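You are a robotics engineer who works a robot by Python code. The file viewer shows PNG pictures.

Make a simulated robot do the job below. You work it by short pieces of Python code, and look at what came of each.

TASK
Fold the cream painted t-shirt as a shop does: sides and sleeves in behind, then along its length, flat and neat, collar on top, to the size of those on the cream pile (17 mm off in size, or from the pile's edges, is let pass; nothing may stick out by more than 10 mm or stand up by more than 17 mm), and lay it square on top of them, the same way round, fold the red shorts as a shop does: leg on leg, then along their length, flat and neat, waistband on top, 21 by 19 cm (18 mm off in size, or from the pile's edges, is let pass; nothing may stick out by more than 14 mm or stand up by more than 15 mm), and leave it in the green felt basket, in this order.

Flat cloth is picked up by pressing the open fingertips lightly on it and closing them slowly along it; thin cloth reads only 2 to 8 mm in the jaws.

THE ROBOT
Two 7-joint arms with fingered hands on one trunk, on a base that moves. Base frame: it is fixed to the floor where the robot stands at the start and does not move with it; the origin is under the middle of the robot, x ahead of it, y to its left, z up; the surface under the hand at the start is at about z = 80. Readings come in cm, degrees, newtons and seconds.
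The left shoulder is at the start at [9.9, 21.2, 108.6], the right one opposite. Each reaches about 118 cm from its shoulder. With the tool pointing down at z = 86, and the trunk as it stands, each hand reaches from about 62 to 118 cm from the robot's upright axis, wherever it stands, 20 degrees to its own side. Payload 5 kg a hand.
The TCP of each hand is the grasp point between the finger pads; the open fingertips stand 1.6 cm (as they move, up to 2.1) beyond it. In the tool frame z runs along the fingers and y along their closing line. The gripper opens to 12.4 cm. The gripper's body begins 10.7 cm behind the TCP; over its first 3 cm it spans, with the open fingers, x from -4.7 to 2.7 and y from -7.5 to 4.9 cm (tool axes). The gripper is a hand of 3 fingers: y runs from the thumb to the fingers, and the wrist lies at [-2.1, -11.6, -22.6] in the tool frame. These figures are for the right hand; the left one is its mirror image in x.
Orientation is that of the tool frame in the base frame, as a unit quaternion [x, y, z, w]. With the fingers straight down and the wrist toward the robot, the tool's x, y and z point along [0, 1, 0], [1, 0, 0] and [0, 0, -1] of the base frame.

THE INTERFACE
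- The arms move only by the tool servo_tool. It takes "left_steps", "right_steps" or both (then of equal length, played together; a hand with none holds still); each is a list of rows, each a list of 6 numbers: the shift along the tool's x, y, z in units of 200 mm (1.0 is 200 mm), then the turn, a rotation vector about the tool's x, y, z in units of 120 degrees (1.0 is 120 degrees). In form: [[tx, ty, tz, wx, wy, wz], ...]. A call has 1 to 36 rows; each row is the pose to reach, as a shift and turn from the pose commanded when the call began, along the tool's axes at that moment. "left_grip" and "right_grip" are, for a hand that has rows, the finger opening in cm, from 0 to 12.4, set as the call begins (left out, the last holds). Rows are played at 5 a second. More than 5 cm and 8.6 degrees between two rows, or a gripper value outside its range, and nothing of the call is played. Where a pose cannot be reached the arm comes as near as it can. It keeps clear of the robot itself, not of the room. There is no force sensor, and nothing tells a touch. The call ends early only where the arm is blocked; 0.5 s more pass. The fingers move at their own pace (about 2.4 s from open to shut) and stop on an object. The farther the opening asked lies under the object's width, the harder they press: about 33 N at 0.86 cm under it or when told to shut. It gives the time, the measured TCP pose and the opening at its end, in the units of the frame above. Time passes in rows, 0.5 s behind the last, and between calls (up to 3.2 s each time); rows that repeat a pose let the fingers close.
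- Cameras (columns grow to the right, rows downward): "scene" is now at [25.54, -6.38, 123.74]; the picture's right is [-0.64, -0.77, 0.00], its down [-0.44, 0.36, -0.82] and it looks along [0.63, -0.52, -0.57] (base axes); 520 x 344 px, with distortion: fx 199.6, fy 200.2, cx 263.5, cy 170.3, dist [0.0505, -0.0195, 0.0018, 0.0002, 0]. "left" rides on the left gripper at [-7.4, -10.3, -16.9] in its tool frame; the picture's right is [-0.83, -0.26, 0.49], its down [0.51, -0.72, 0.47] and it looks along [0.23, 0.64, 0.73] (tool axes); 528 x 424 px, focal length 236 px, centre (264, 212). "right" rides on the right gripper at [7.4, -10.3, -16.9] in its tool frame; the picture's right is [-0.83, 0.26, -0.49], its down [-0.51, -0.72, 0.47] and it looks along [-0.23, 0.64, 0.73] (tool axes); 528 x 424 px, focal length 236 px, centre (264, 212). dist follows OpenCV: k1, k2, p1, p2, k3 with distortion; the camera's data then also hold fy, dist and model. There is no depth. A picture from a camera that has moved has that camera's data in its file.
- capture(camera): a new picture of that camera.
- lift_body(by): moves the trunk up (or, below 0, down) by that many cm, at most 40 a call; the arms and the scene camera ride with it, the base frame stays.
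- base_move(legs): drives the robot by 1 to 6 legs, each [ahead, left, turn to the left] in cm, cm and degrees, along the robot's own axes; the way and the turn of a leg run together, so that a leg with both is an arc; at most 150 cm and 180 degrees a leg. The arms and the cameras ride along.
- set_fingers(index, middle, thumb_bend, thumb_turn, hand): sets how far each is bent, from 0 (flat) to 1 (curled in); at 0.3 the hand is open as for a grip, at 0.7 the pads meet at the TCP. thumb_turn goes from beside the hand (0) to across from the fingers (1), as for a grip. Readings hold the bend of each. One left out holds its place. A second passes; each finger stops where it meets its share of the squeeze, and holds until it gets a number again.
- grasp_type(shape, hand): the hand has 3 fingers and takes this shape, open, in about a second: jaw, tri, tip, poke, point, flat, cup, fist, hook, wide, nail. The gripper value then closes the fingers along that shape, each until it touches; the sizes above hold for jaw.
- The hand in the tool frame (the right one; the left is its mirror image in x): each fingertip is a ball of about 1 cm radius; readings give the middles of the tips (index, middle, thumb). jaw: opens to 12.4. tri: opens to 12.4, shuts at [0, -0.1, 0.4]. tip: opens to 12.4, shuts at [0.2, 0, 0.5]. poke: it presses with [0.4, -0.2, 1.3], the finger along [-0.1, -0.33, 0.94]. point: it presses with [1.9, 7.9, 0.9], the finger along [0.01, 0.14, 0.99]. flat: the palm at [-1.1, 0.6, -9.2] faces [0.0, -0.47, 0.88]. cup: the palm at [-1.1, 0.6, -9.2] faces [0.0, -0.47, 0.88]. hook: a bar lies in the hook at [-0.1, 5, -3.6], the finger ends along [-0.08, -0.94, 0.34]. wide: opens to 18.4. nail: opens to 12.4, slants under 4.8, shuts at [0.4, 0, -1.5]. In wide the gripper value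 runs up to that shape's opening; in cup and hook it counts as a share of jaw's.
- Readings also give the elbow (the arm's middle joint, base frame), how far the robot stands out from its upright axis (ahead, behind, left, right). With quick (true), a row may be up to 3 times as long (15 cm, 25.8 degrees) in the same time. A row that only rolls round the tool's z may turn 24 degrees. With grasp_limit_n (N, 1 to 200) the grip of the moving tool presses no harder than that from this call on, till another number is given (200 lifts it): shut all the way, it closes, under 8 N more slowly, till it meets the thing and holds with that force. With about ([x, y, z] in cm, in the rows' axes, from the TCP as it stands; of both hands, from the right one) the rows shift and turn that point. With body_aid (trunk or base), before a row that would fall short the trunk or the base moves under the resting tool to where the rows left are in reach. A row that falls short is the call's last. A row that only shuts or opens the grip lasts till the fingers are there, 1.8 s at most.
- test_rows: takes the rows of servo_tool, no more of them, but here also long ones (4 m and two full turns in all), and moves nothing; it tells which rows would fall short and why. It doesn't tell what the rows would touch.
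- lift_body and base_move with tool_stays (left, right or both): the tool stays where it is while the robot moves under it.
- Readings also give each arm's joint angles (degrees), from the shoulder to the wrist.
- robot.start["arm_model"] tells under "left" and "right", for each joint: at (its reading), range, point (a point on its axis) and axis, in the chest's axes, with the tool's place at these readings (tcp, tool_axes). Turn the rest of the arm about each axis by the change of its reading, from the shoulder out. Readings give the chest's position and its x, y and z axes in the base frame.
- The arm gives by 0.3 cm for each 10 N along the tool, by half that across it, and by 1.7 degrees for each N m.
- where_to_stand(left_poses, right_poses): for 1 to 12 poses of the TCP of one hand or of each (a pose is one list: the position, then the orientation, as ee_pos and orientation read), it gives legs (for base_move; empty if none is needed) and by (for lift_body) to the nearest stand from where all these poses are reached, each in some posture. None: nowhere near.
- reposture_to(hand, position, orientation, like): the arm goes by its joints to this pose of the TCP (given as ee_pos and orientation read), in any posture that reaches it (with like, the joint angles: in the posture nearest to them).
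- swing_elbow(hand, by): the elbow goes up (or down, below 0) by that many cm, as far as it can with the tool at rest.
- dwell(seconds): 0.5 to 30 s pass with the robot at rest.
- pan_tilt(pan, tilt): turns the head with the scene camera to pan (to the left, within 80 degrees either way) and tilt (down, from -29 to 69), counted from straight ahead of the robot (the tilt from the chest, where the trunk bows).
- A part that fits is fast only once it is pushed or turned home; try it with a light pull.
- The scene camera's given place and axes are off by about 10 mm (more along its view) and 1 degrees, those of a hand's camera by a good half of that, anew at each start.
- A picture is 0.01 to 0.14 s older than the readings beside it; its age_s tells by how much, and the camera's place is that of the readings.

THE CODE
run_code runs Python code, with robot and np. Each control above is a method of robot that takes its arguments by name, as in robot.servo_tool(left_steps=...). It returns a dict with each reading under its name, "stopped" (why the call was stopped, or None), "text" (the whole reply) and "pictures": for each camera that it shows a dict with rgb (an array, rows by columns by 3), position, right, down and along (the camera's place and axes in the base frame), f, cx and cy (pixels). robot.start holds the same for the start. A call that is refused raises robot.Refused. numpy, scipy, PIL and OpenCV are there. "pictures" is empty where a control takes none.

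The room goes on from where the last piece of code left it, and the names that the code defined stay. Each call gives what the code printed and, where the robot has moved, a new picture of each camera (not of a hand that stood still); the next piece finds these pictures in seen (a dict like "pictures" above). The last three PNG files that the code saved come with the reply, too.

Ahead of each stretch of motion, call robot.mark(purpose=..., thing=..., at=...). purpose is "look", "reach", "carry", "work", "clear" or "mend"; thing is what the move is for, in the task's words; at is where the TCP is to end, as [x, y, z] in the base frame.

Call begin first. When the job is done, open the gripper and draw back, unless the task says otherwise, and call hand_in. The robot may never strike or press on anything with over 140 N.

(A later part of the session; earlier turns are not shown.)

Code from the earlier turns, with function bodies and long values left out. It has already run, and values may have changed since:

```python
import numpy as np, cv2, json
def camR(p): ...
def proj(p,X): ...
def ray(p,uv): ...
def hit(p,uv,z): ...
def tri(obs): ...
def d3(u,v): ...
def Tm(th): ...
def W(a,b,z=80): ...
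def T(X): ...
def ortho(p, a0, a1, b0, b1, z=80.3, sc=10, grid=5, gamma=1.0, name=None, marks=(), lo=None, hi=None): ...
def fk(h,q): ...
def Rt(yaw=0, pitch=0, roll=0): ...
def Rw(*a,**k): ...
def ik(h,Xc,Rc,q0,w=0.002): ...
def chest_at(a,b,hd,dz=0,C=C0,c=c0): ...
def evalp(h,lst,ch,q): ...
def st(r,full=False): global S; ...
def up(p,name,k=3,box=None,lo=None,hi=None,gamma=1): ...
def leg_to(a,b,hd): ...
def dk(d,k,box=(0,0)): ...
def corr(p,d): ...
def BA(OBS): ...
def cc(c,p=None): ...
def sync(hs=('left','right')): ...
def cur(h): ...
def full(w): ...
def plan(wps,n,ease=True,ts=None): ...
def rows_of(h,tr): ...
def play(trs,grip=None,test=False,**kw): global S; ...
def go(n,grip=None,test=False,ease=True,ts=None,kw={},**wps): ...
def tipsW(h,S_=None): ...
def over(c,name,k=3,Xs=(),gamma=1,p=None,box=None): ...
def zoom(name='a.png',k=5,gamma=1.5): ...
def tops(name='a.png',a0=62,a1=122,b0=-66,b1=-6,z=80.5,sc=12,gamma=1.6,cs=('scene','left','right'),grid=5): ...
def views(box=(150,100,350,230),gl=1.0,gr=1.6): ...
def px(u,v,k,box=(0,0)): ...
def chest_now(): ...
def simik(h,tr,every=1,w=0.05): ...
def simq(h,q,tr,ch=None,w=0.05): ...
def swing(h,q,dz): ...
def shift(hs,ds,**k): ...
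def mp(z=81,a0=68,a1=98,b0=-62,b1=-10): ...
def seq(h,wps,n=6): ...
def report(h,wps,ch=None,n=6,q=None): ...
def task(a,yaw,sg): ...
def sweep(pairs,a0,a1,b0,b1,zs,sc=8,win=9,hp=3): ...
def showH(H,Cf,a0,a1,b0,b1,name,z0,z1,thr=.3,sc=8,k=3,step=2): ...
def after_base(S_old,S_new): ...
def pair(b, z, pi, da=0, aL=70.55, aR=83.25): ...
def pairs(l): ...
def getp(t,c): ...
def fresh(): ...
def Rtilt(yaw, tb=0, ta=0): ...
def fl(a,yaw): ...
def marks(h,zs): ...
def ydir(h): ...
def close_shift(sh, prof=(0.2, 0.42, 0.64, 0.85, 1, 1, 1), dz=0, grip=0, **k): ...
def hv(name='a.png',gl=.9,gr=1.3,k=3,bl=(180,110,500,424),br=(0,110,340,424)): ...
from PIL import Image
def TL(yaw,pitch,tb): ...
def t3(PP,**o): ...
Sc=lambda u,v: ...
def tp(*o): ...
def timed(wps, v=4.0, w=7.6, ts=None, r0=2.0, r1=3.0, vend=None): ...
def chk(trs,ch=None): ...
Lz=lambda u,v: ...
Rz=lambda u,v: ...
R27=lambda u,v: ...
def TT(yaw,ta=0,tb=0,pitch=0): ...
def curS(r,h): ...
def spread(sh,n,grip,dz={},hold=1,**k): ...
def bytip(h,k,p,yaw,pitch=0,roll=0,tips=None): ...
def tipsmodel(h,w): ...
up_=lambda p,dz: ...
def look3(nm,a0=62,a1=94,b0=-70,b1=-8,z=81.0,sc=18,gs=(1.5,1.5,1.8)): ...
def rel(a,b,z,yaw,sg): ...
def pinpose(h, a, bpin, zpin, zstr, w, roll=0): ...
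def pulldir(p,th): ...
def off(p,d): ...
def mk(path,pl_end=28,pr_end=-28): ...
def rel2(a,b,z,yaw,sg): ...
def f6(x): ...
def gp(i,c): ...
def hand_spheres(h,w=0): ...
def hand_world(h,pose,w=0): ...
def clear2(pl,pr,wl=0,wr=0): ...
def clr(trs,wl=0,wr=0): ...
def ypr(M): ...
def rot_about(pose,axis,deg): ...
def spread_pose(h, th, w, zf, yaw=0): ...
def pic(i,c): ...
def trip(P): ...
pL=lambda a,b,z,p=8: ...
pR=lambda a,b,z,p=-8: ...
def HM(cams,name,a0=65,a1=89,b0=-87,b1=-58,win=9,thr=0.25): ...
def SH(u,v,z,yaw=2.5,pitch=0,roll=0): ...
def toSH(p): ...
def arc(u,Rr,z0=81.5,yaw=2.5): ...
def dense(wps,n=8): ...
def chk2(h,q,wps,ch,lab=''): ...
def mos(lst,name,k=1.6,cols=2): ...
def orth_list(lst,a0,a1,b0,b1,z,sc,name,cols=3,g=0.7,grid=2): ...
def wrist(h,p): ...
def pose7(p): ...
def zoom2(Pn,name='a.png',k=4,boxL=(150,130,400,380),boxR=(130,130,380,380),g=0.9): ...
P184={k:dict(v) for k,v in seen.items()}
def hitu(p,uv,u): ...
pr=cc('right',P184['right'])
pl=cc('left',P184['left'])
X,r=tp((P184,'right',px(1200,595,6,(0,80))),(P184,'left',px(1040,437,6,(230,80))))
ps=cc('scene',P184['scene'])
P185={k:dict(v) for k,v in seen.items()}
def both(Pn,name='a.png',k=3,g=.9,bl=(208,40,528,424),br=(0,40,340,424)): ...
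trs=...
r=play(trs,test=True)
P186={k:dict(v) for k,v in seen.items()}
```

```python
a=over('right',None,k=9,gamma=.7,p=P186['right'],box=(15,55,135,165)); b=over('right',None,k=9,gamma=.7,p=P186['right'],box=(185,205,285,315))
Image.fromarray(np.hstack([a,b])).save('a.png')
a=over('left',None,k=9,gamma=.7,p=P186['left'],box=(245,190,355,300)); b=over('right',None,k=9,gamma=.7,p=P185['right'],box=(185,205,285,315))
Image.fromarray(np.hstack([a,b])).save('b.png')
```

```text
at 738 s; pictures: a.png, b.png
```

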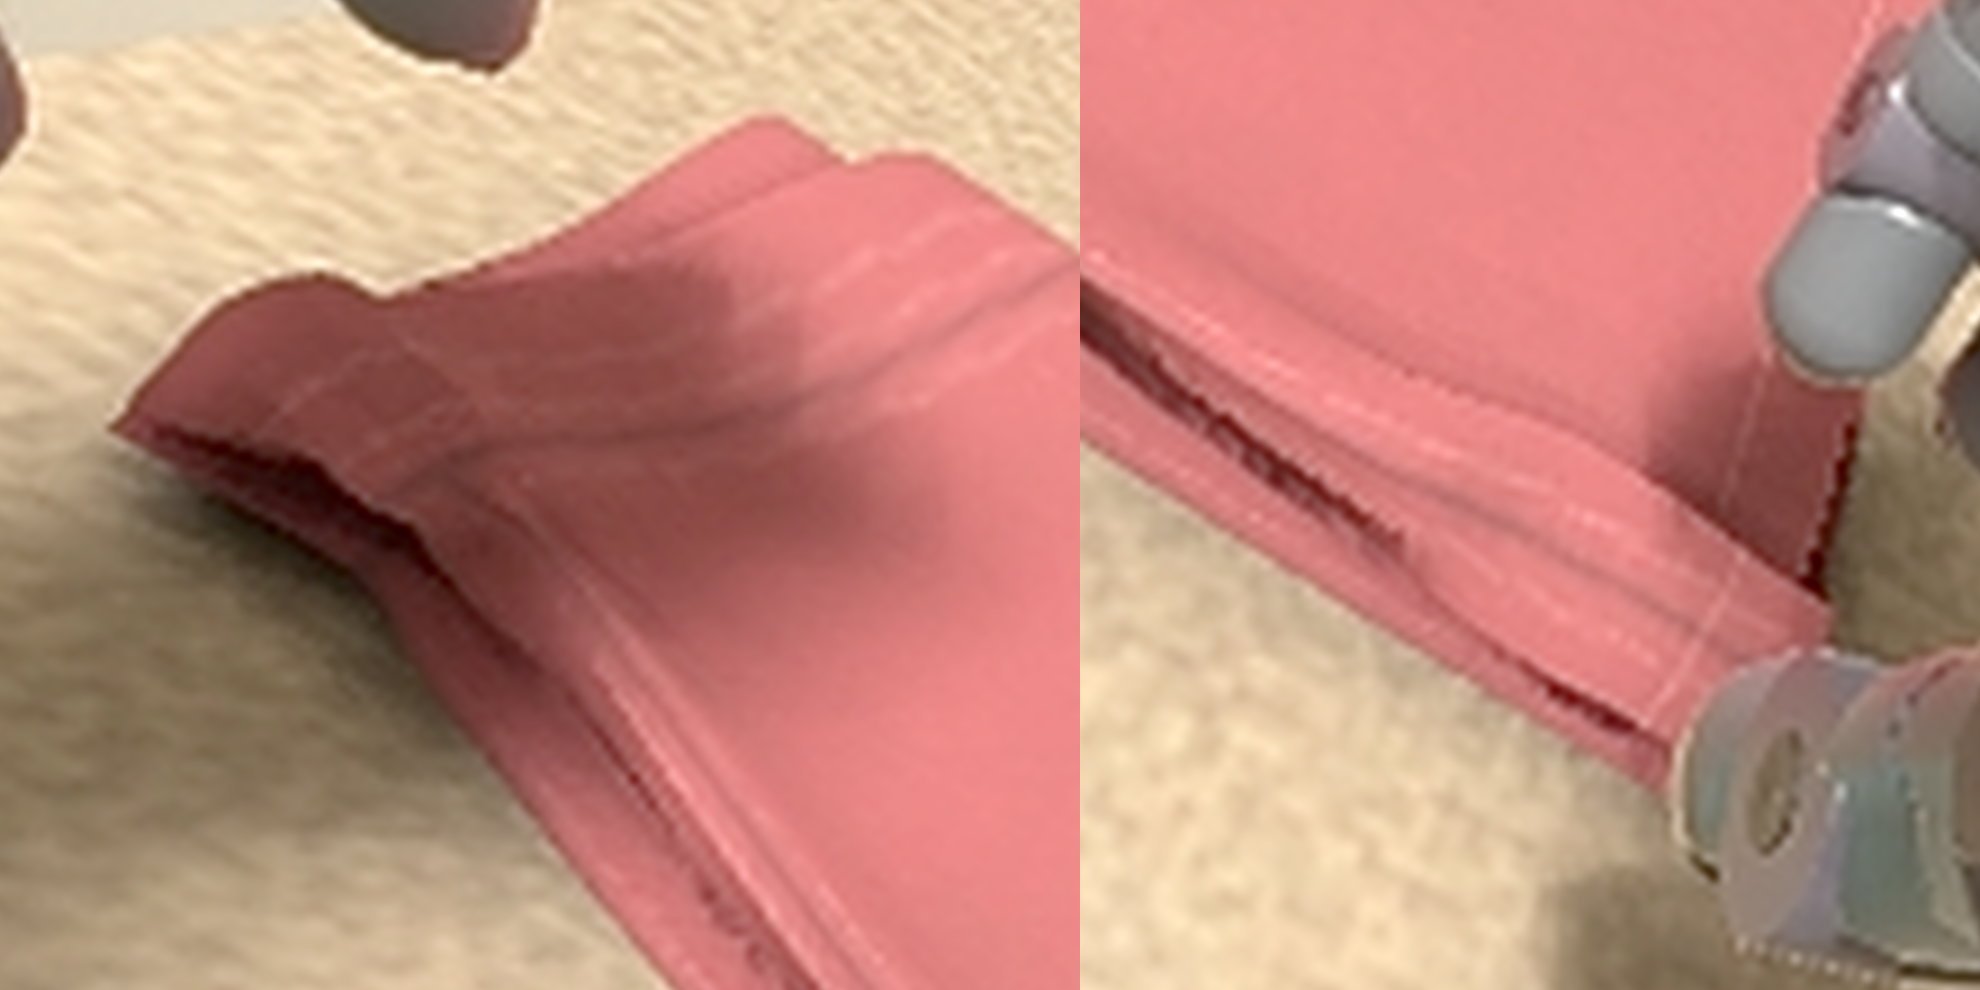

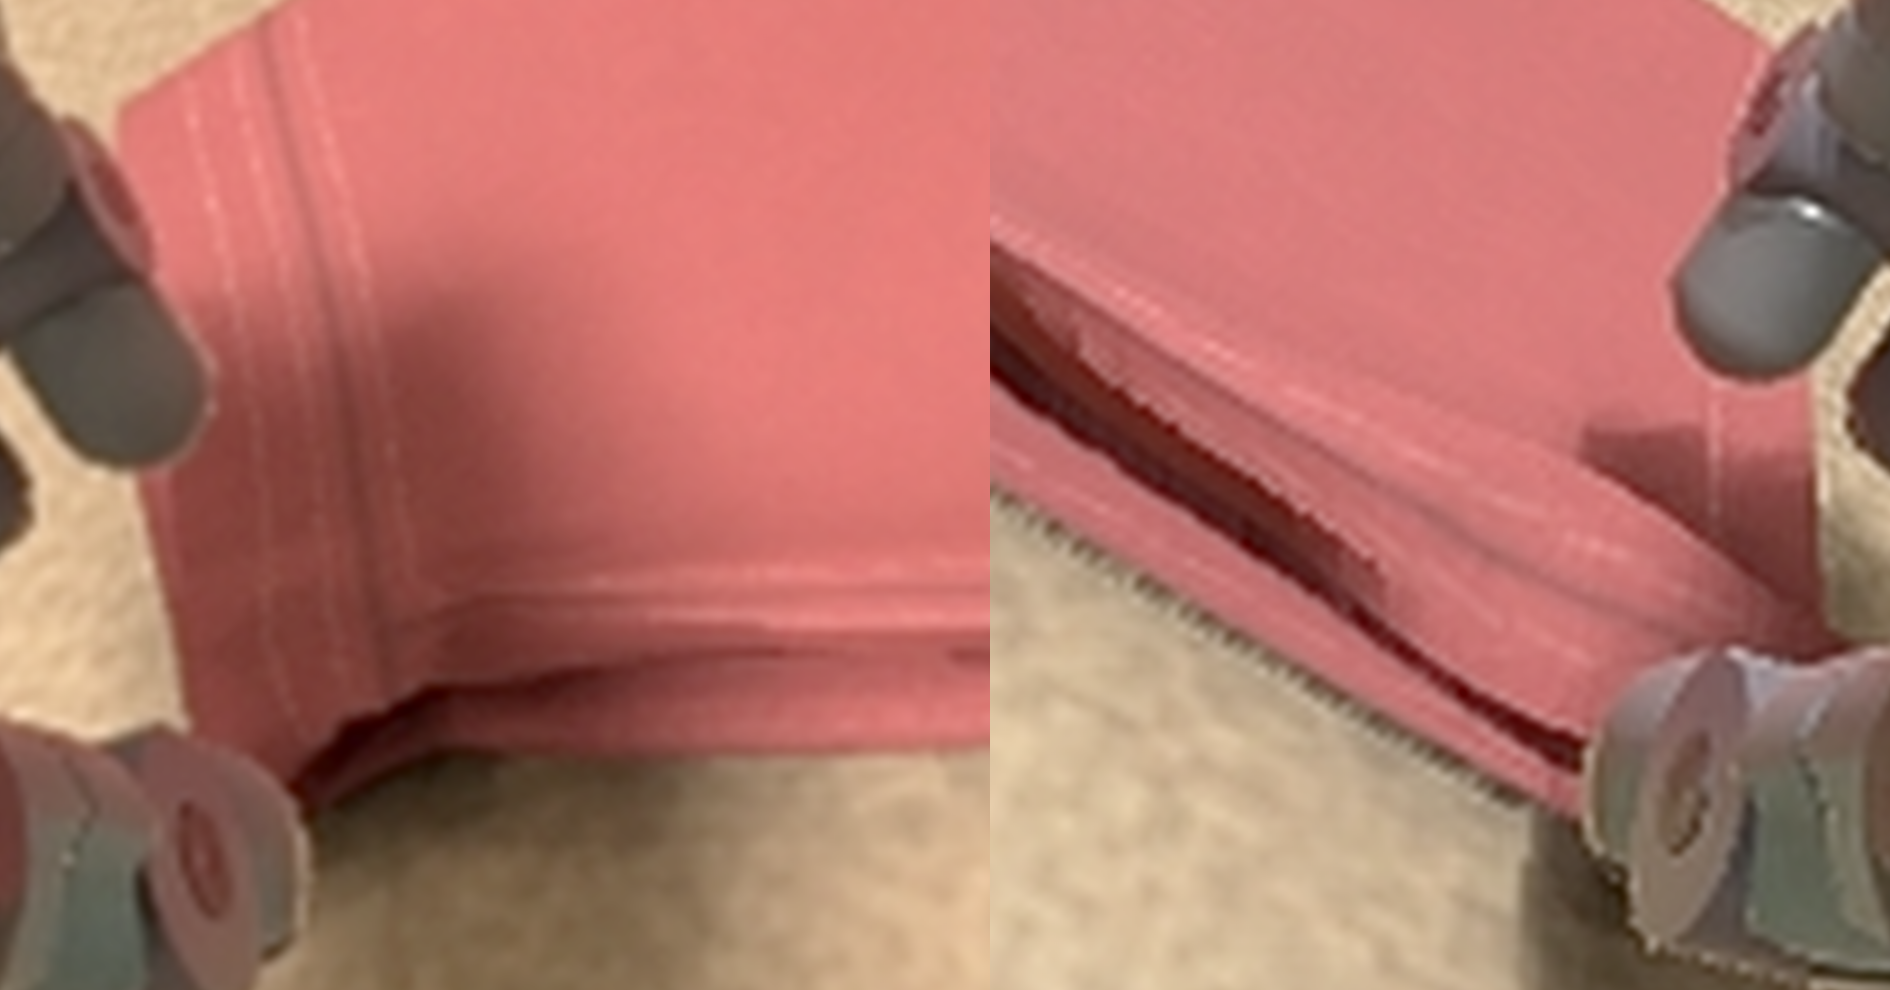

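```python
robot.mark(purpose='work',thing='red shorts',at=[float(x) for x in W(*SH(2.2,-7.0,81.7)[:3])])
trs=timed({'left':[SH(2.3,-9,88,-3,2),SH(2.2,-7.0,85.3,-5,0),SH(2.2,-7.0,81.7,-5,0)],'right':[SH(29.6,-22.4,87.5,2.5,2),SH(29.9,-22.2,85.3,2.5,0),SH(29.9,-22.2,81.7,2.5,0)]},v=2.2,vend=0.45); chk(trs)
r=play(trs,test=True); assert 'every row is in reach' in r['text']
play(trs,grip={'left':7.3})
trs=timed({'left':[SH(2.2,-7.0,86.3,-5,0)],'right':[SH(29.9,-22.2,86.3,2.5,0)]},v=1.6)
play(trs); fresh(); P187={k:dict(v) for k,v in seen.items()}
both(P187)
```

```text
left 11 rows; maxstep 4.0 |q6|min 66.0 err 0.1 marg 17.0 end [ 84.  46. -84. 109.  32. -66.  69.] elb [ 48.  66. 112.]
right 11 rows; maxstep 4.0 |q6|min 74.0 err 0.0 marg 8.0 end [ 68.  56. -75. 128.  22. -74.  73.] elb [ 38. -46. 108.]
every row is in reach
left fingertips at the last pose, as now bent (base frame): [[86.7, -11.6, 81.2], [87.9, -9.4, 81.2], [82.6, -8.4, 81.3]]
right fingertips at the last pose, as now bent (base frame): [[63.4, -30.3, 81.1], [62.5, -32.6, 81.1], [58.3, -29.3, 81.2]]
t 740.8 stopped None wall 17s ["left joints allow a turn about the tool's z of", "right joints allow a turn about the tool's z of"]
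  left [81.69 24.92 82.06] err [-0.06 -0.13  0.36] rot [-0.  -0.2 -0.2] w 7.23 tipz [81.59 81.55 81.73] tips [[-0.9, 4.6, 0.48], [1.66, 4.57, 0.51], [0.03, -4.65, 0.33]] elb [ 49.  66. 112.] q [ 84.  46. -84. 110.  32. -66.  69.]
  right [67.76 -3.41 81.94] err [-0.01 -0.12  0.24] rot [-0.7  0.2  0. ] w 2.97 tipz [81.42 81.61 81.54] tips [[0.84, 2.38, 0.55], [-1.62, 2.38, 0.35], [0.0, -2.65, 0.37]] elb [ 38. -46. 109.] q [ 68.  56. -75. 129.  21. -74.  74.]
t 742.6 stopped None wall 11s ["left joints allow a turn about the tool's z of", "right joints allow a turn about the tool's z of"]
  left [81.56 25.12 86.24] err [-0.19  0.07 -0.06] rot [ 0.3 -0.1 -0.1] w 7.35 tipz [85.74 85.7  85.94] tips [[-0.76, 4.62, 0.48], [1.66, 4.57, 0.51], [0.03, -4.65, 0.33]] elb [ 49.  67. 114.] q [ 88.  47. -84. 112.  36. -68.  68.]
  right [67.83 -3.73 86.12] err [ 0.06 -0.44 -0.18] rot [-0.3  0.2  0. ] w 2.99 tipz [85.59 85.62 85.74] tips [[0.84, 2.38, 0.55], [-1.6, 2.54, 0.51], [0.0, -2.65, 0.37]] elb [ 39. -47. 110.] q [ 72.  58. -74. 132.  26. -77.  73.]
at 743 s; pictures: scene, right, left, a.png
```

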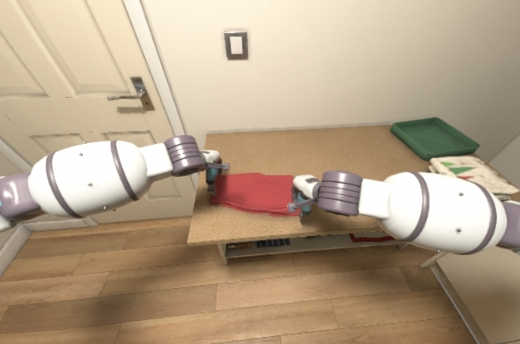

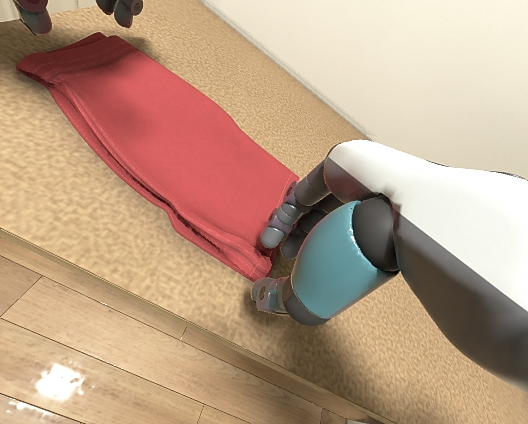

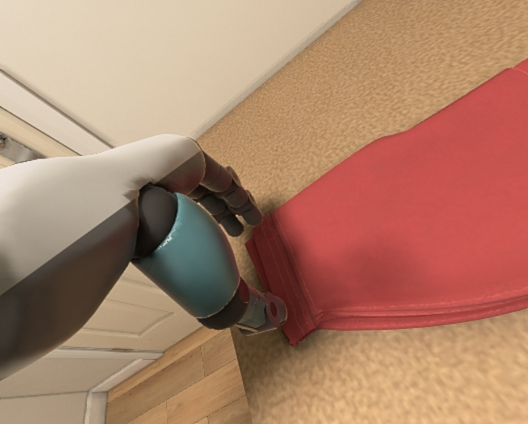

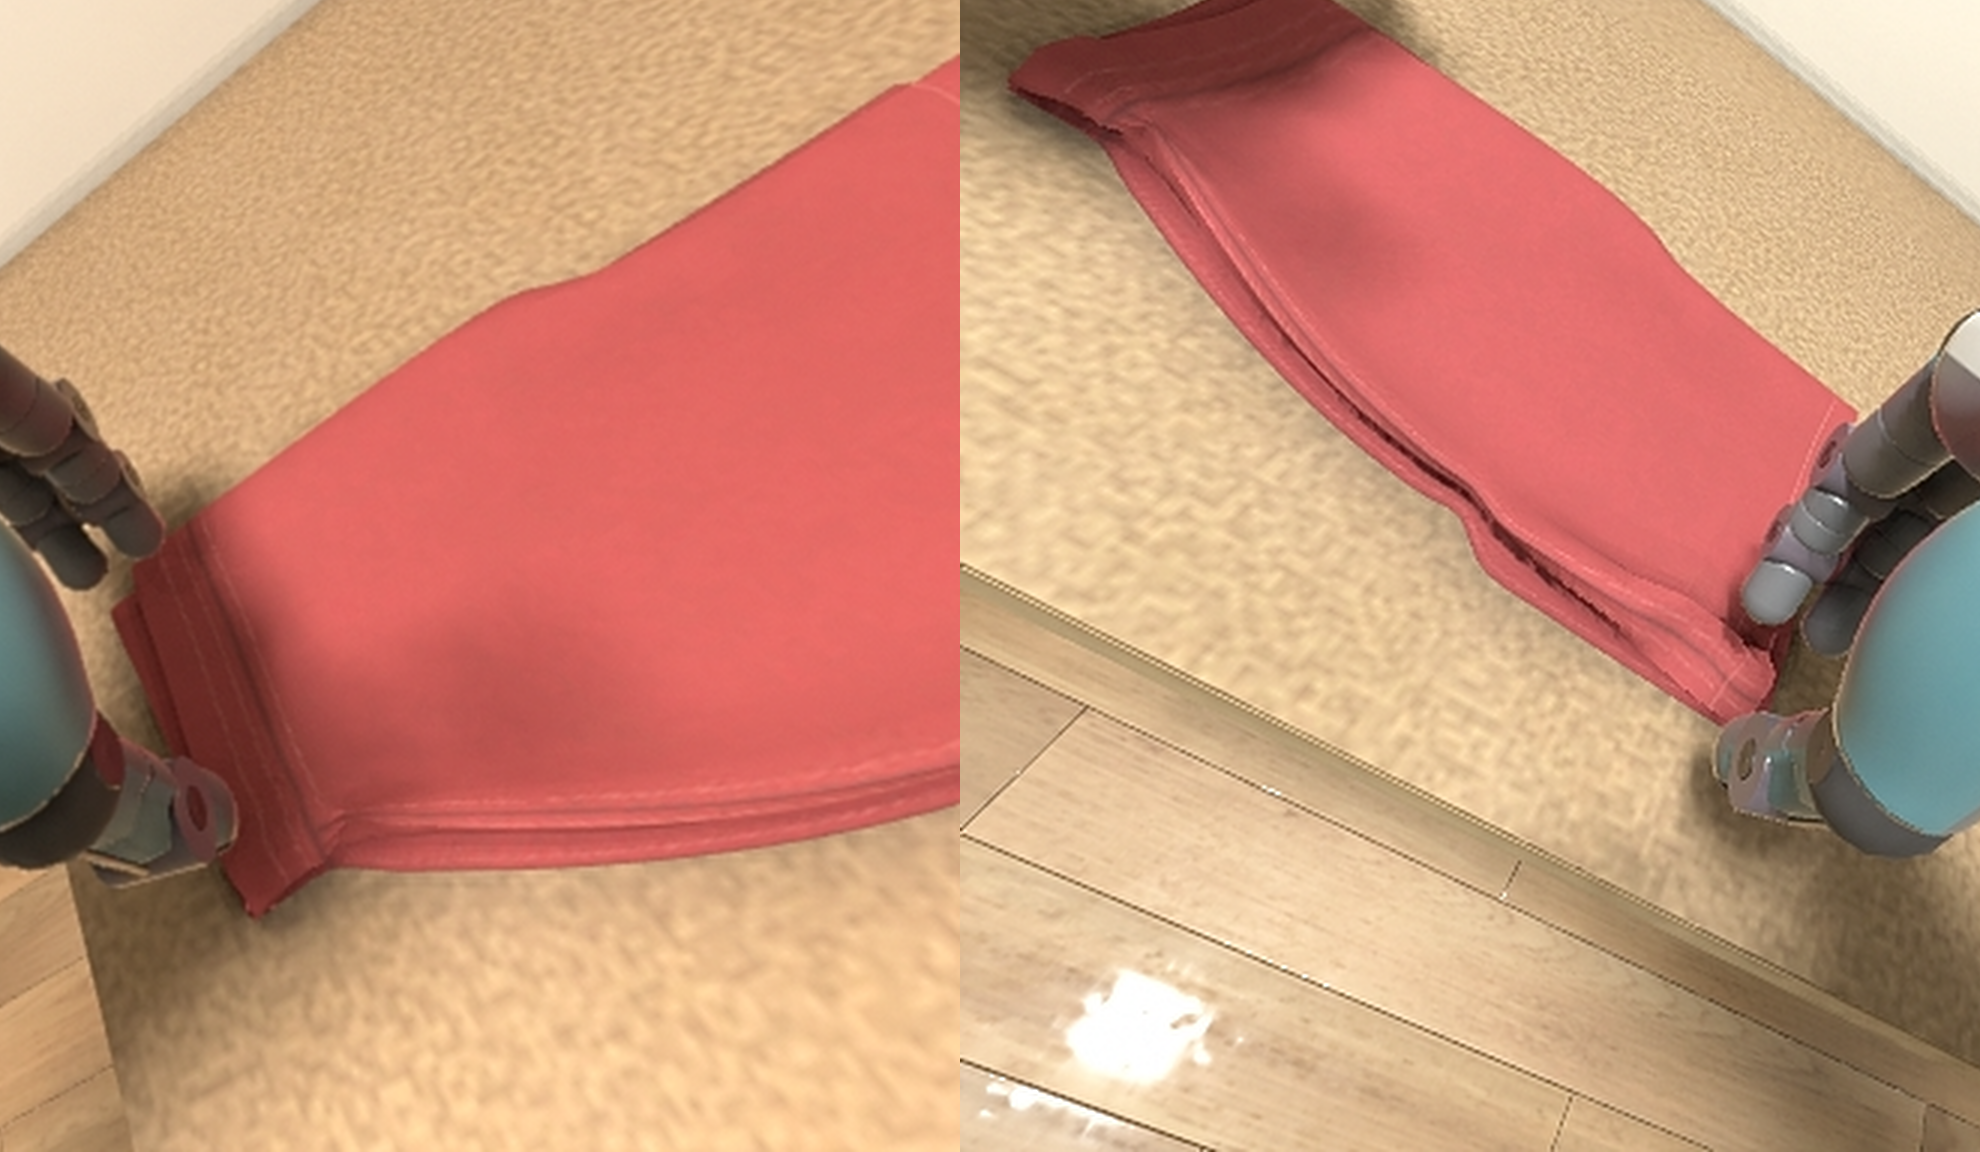

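```python
a=over('right',None,k=9,gamma=.7,p=P187['right'],box=(5,15,125,125)); b=over('right',None,k=9,gamma=.7,p=P187['right'],box=(190,195,290,305))
Image.fromarray(np.hstack([a,b])).save('a.png')
orth_list([(P187,'left'),(P187,'right')],64,92,-9,30,81.6,25,'b.png',g=0.8,cols=2)
```

```text
at 743 s; pictures: a.png, b.png
```

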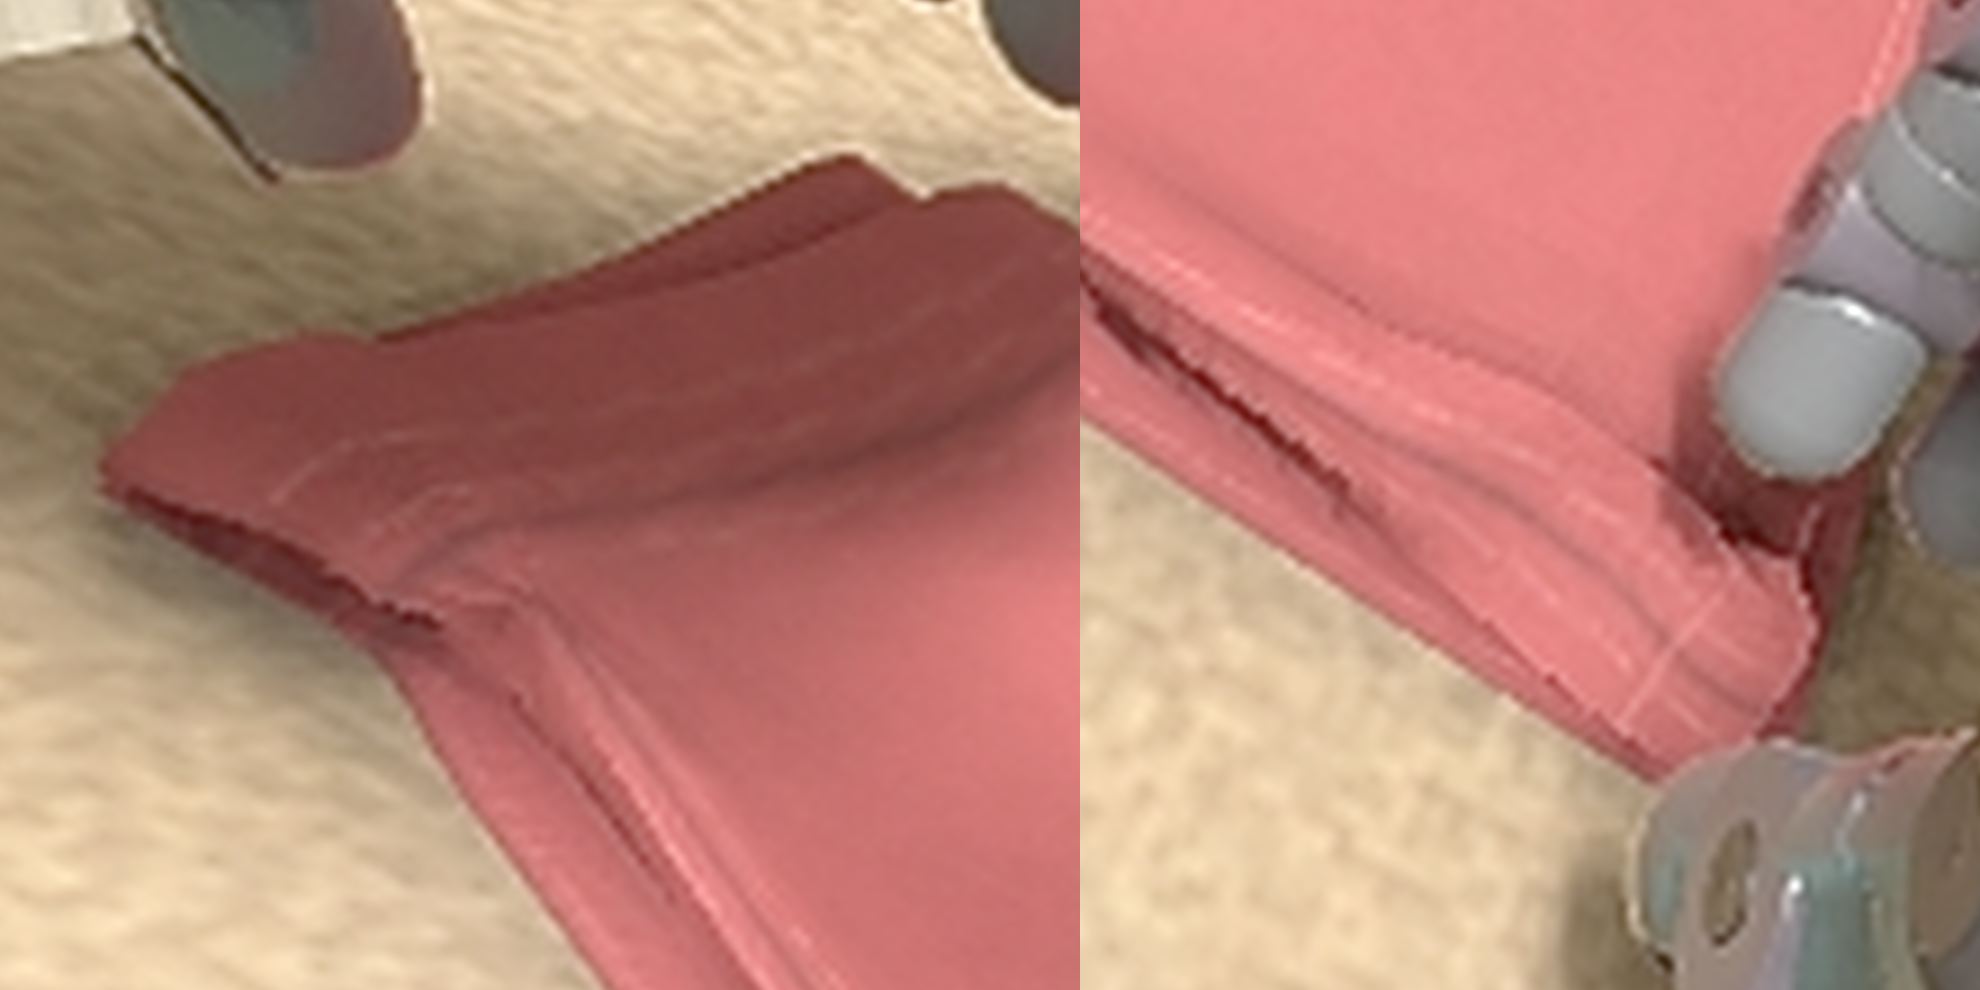

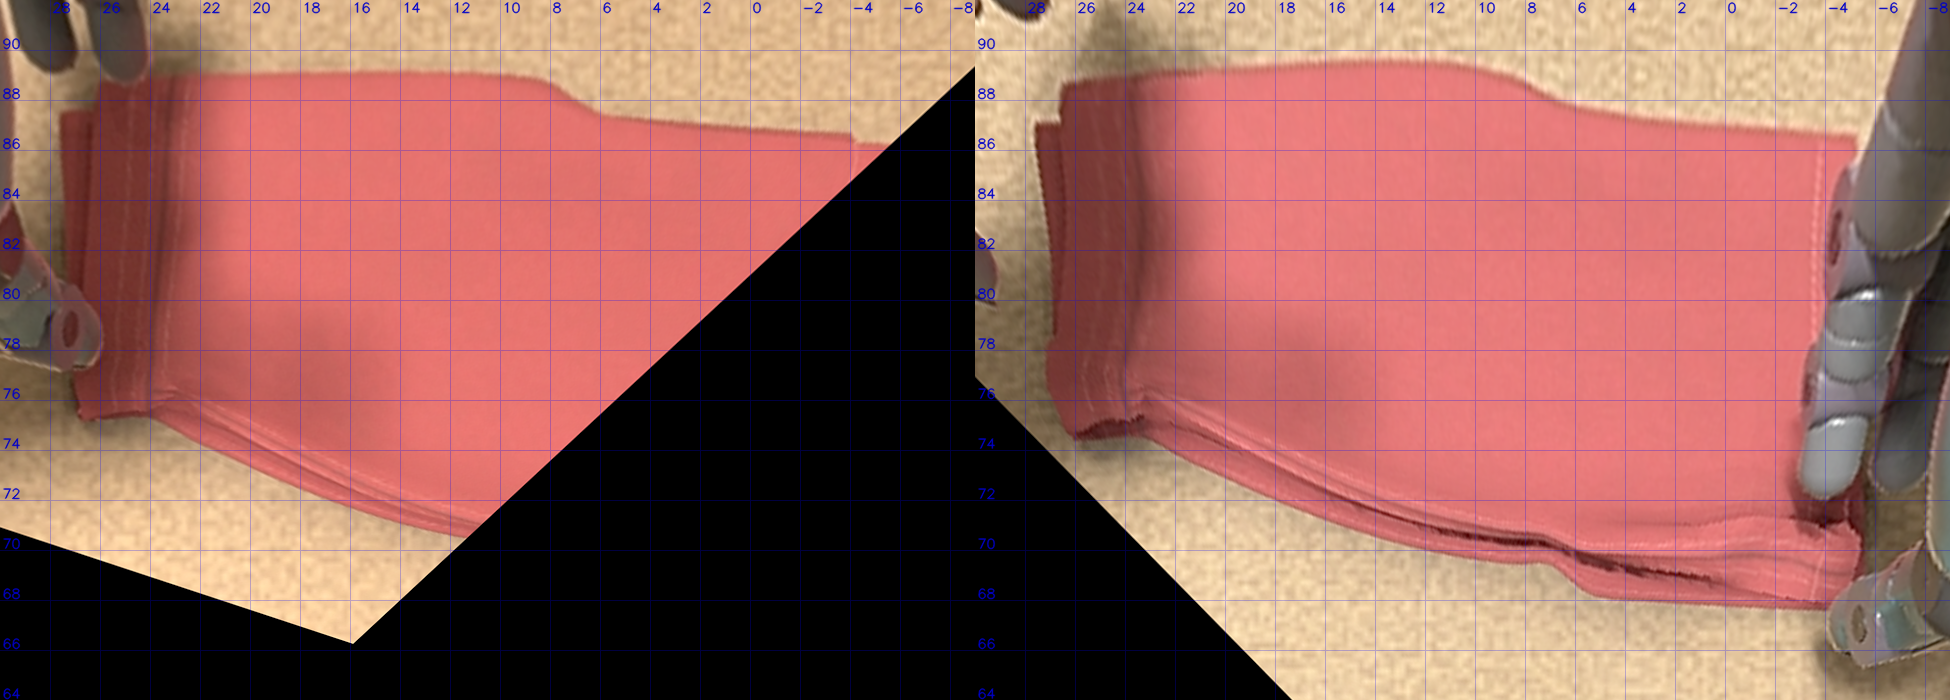

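```python
robot.mark(purpose='work',thing='red shorts',at=[float(x) for x in W(*SH(30.0,-23.5,81.7)[:3])])
trs=timed({'left':[SH(3,-8,88.5,-14,-3),SH(4.5,-10,90.5,-30,-8)],'right':[SH(30.0,-22.9,84.6,2.5,0),SH(30.0,-23.5,81.7,2.5,0)]},v=1.6,w=5,vend=0.45); chk(trs); clr(trs,7.3,3)
r=play(trs,test=True); assert 'every row is in reach' in r['text']
play(trs,grip={'left':5.5})
trs=timed({'left':[SH(6.5,-12,91.5,-48,-13)],'right':[SH(30.0,-23.5,86.5,2.5,0)]},v=1.6,w=5); chk(trs); clr(trs,5.5,3)
play(trs); fresh(); P188={k:dict(v) for k,v in seen.items()}
a=over('right',None,k=9,gamma=.7,p=P187['right'],box=(190,195,290,305)); b=over('right',None,k=9,gamma=.7,p=P188['right'],box=(190,185,290,295))
Image.fromarray(np.hstack([a,b])).save('a.png')
```

```text
left 9 rows; maxstep 5.0 |q6|min 63.0 err 0.1 marg 31.0 end [ 94.  48. -85. 112.  58. -63.  39.] elb [ 50.  67. 118.]
right 9 rows; maxstep 1.0 |q6|min 75.0 err 0.0 marg 12.0 end [ 68.  57. -76. 130.  21. -75.  74.] elb [ 38. -47. 109.]
hand clearance 15.4
every row is in reach
left fingertips at the last pose, as now bent (base frame): [[83.3, -14.8, 89.4], [85.3, -13.4, 89.4], [78.5, -7.0, 90.8]]
right fingertips at the last pose, as now bent (base frame): [[62.0, -29.9, 81.1], [61.3, -32.2, 81.1], [57.1, -28.9, 81.2]]
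t 744.9 stopped None wall 11s ["left joints allow a turn about the tool's z of", "right joints allow a turn about the tool's z of"]
  left [78.77 22.65 90.53] err [-0.08  0.03  0.03] rot [-0.1  0.1  0. ] w 5.51 tipz [89.51 89.48 90.79] tips [[-0.81, 3.71, 0.51], [1.61, 3.72, 0.54], [-0.03, -3.73, 0.26]] elb [ 51.  66. 118.] q [ 94.  48. -85. 112.  58. -63.  39.]
  right [66.61 -3.61 81.87] err [ 0.13 -0.16  0.17] rot [-0.5  0.1  0. ] w 3.0 tipz [81.34 81.38 81.48] tips [[0.84, 2.38, 0.55], [-1.6, 2.54, 0.51], [0.0, -2.65, 0.37]] elb [ 37. -47. 109.] q [ 67.  57. -75. 130.  20. -74.  74.]
left 7 rows; maxstep 5.0 |q6|min 63.0 err 0.1 marg 33.0 end [ 97.  45. -86. 109.  70. -64.  19.] elb [ 52.  65. 119.]
right 7 rows; maxstep 1.0 |q6|min 75.0 err 0.0 marg 11.0 end [ 71.  58. -73. 133.  26. -78.  73.] elb [ 38. -47. 110.]
hand clearance 16.8
t 746.7 stopped None wall 7s ["left joints allow a turn about the tool's z of", "right joints allow a turn about the tool's z of"]
  left [77.02 20.51 91.52] err [ 0.07 -0.02  0.02] rot [-0.2 -0.  -0.2] w 5.51 tipz [90.2  90.17 92.09] tips [[-0.81, 3.71, 0.51], [1.61, 3.72, 0.54], [-0.03, -3.73, 0.26]] elb [ 52.  65. 119.] q [ 98.  45. -86. 109.  70. -64.  19.]
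  right [66.49 -3.69 86.25] err [ 0.01 -0.25 -0.25] rot [-0.3  0.2 -0.1] w 3.03 tipz [85.72 85.75 85.87] tips [[0.84, 2.38, 0.55], [-1.6, 2.54, 0.51], [0.0, -2.65, 0.37]] elb [ 38. -47. 111.] q [ 71.  58. -74. 133.  26. -77.  73.]
at 747 s; pictures: scene, right, left, a.png
```

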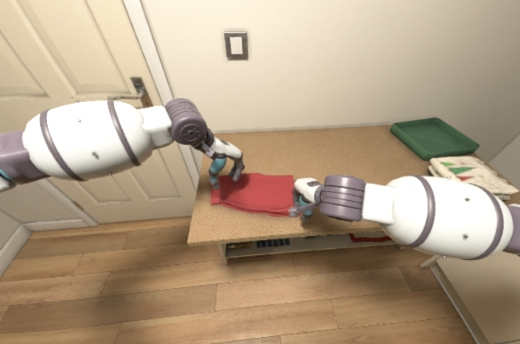

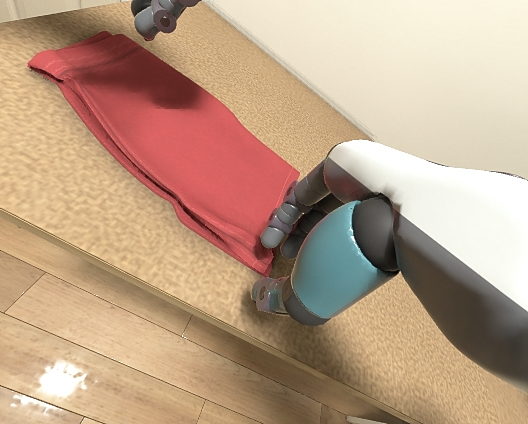

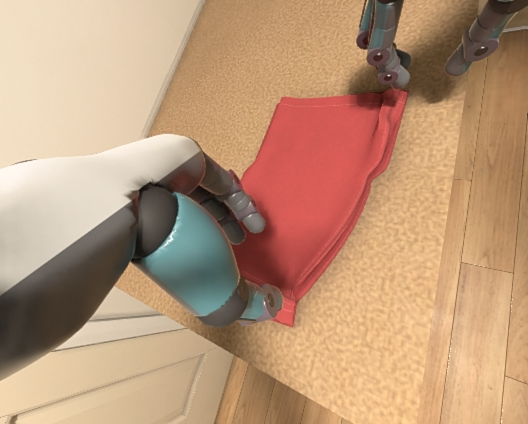

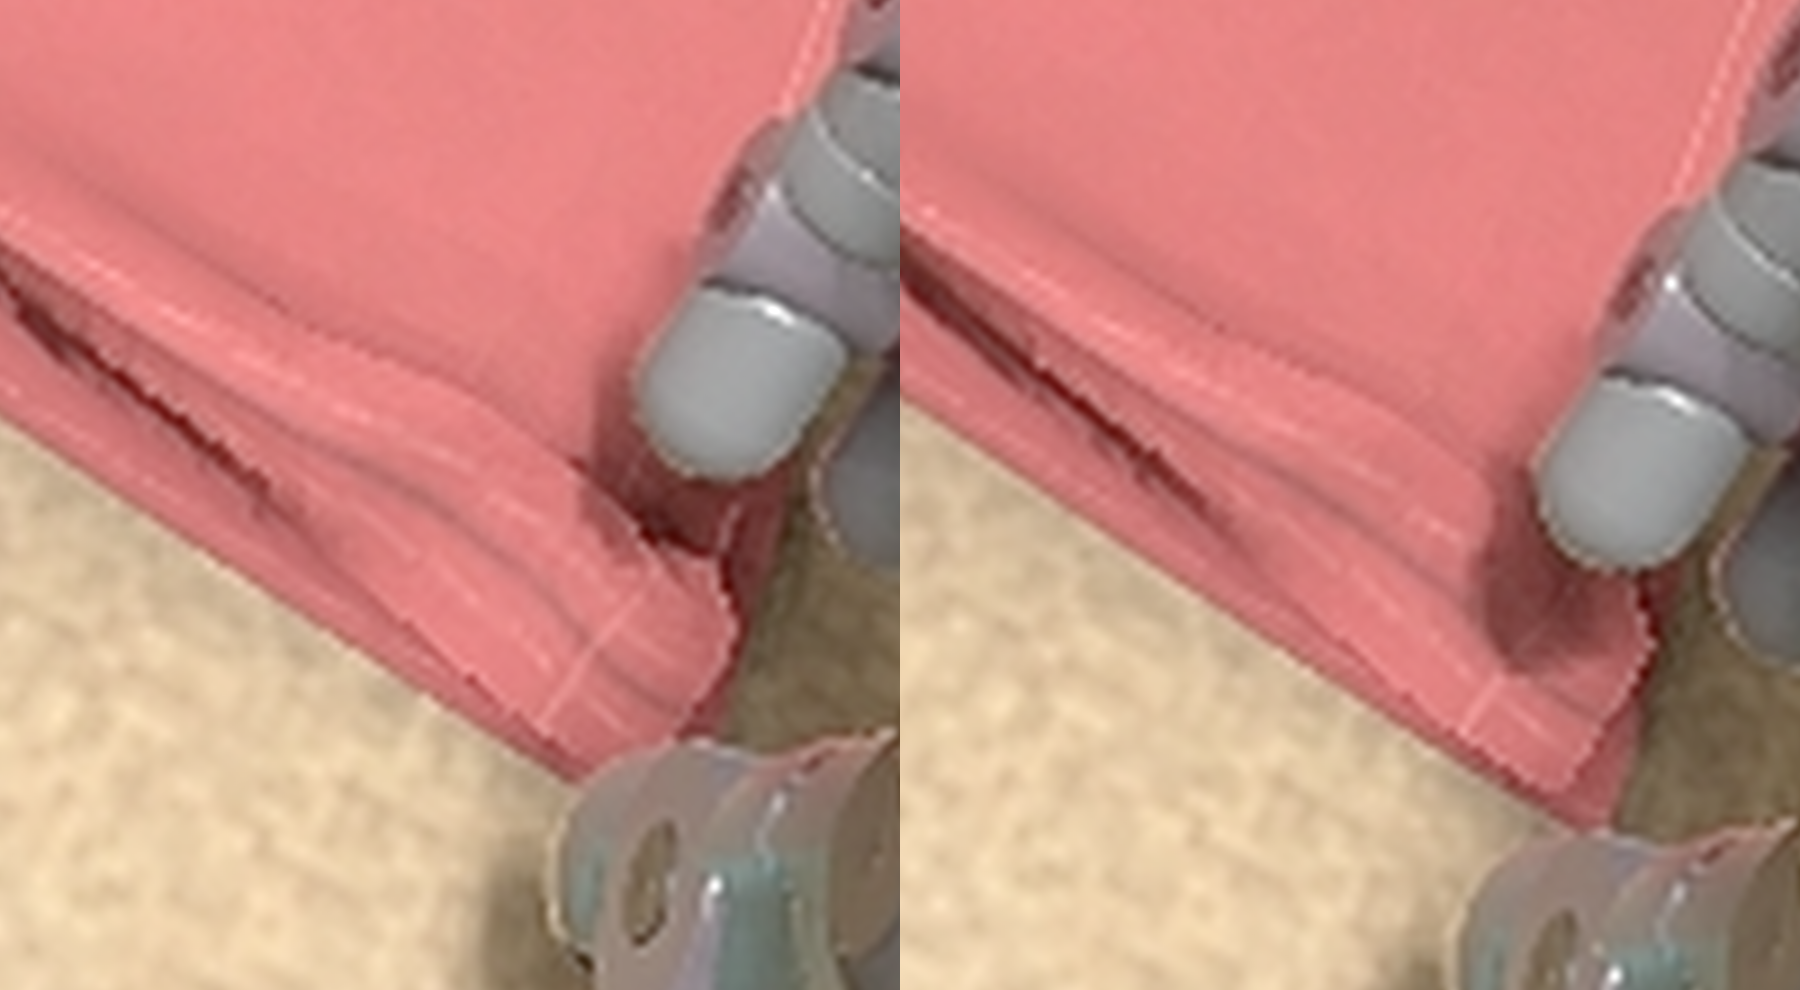

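```python
over('left','a.png',k=7,gamma=.8,p=P188['left'],box=(225,75,425,335))
orth_list([(P188,'left'),(P188,'right')],64,92,-9,30,81.6,25,'b.png',g=0.8,cols=2)
```

```text
at 747 s; pictures: a.png, b.png
```

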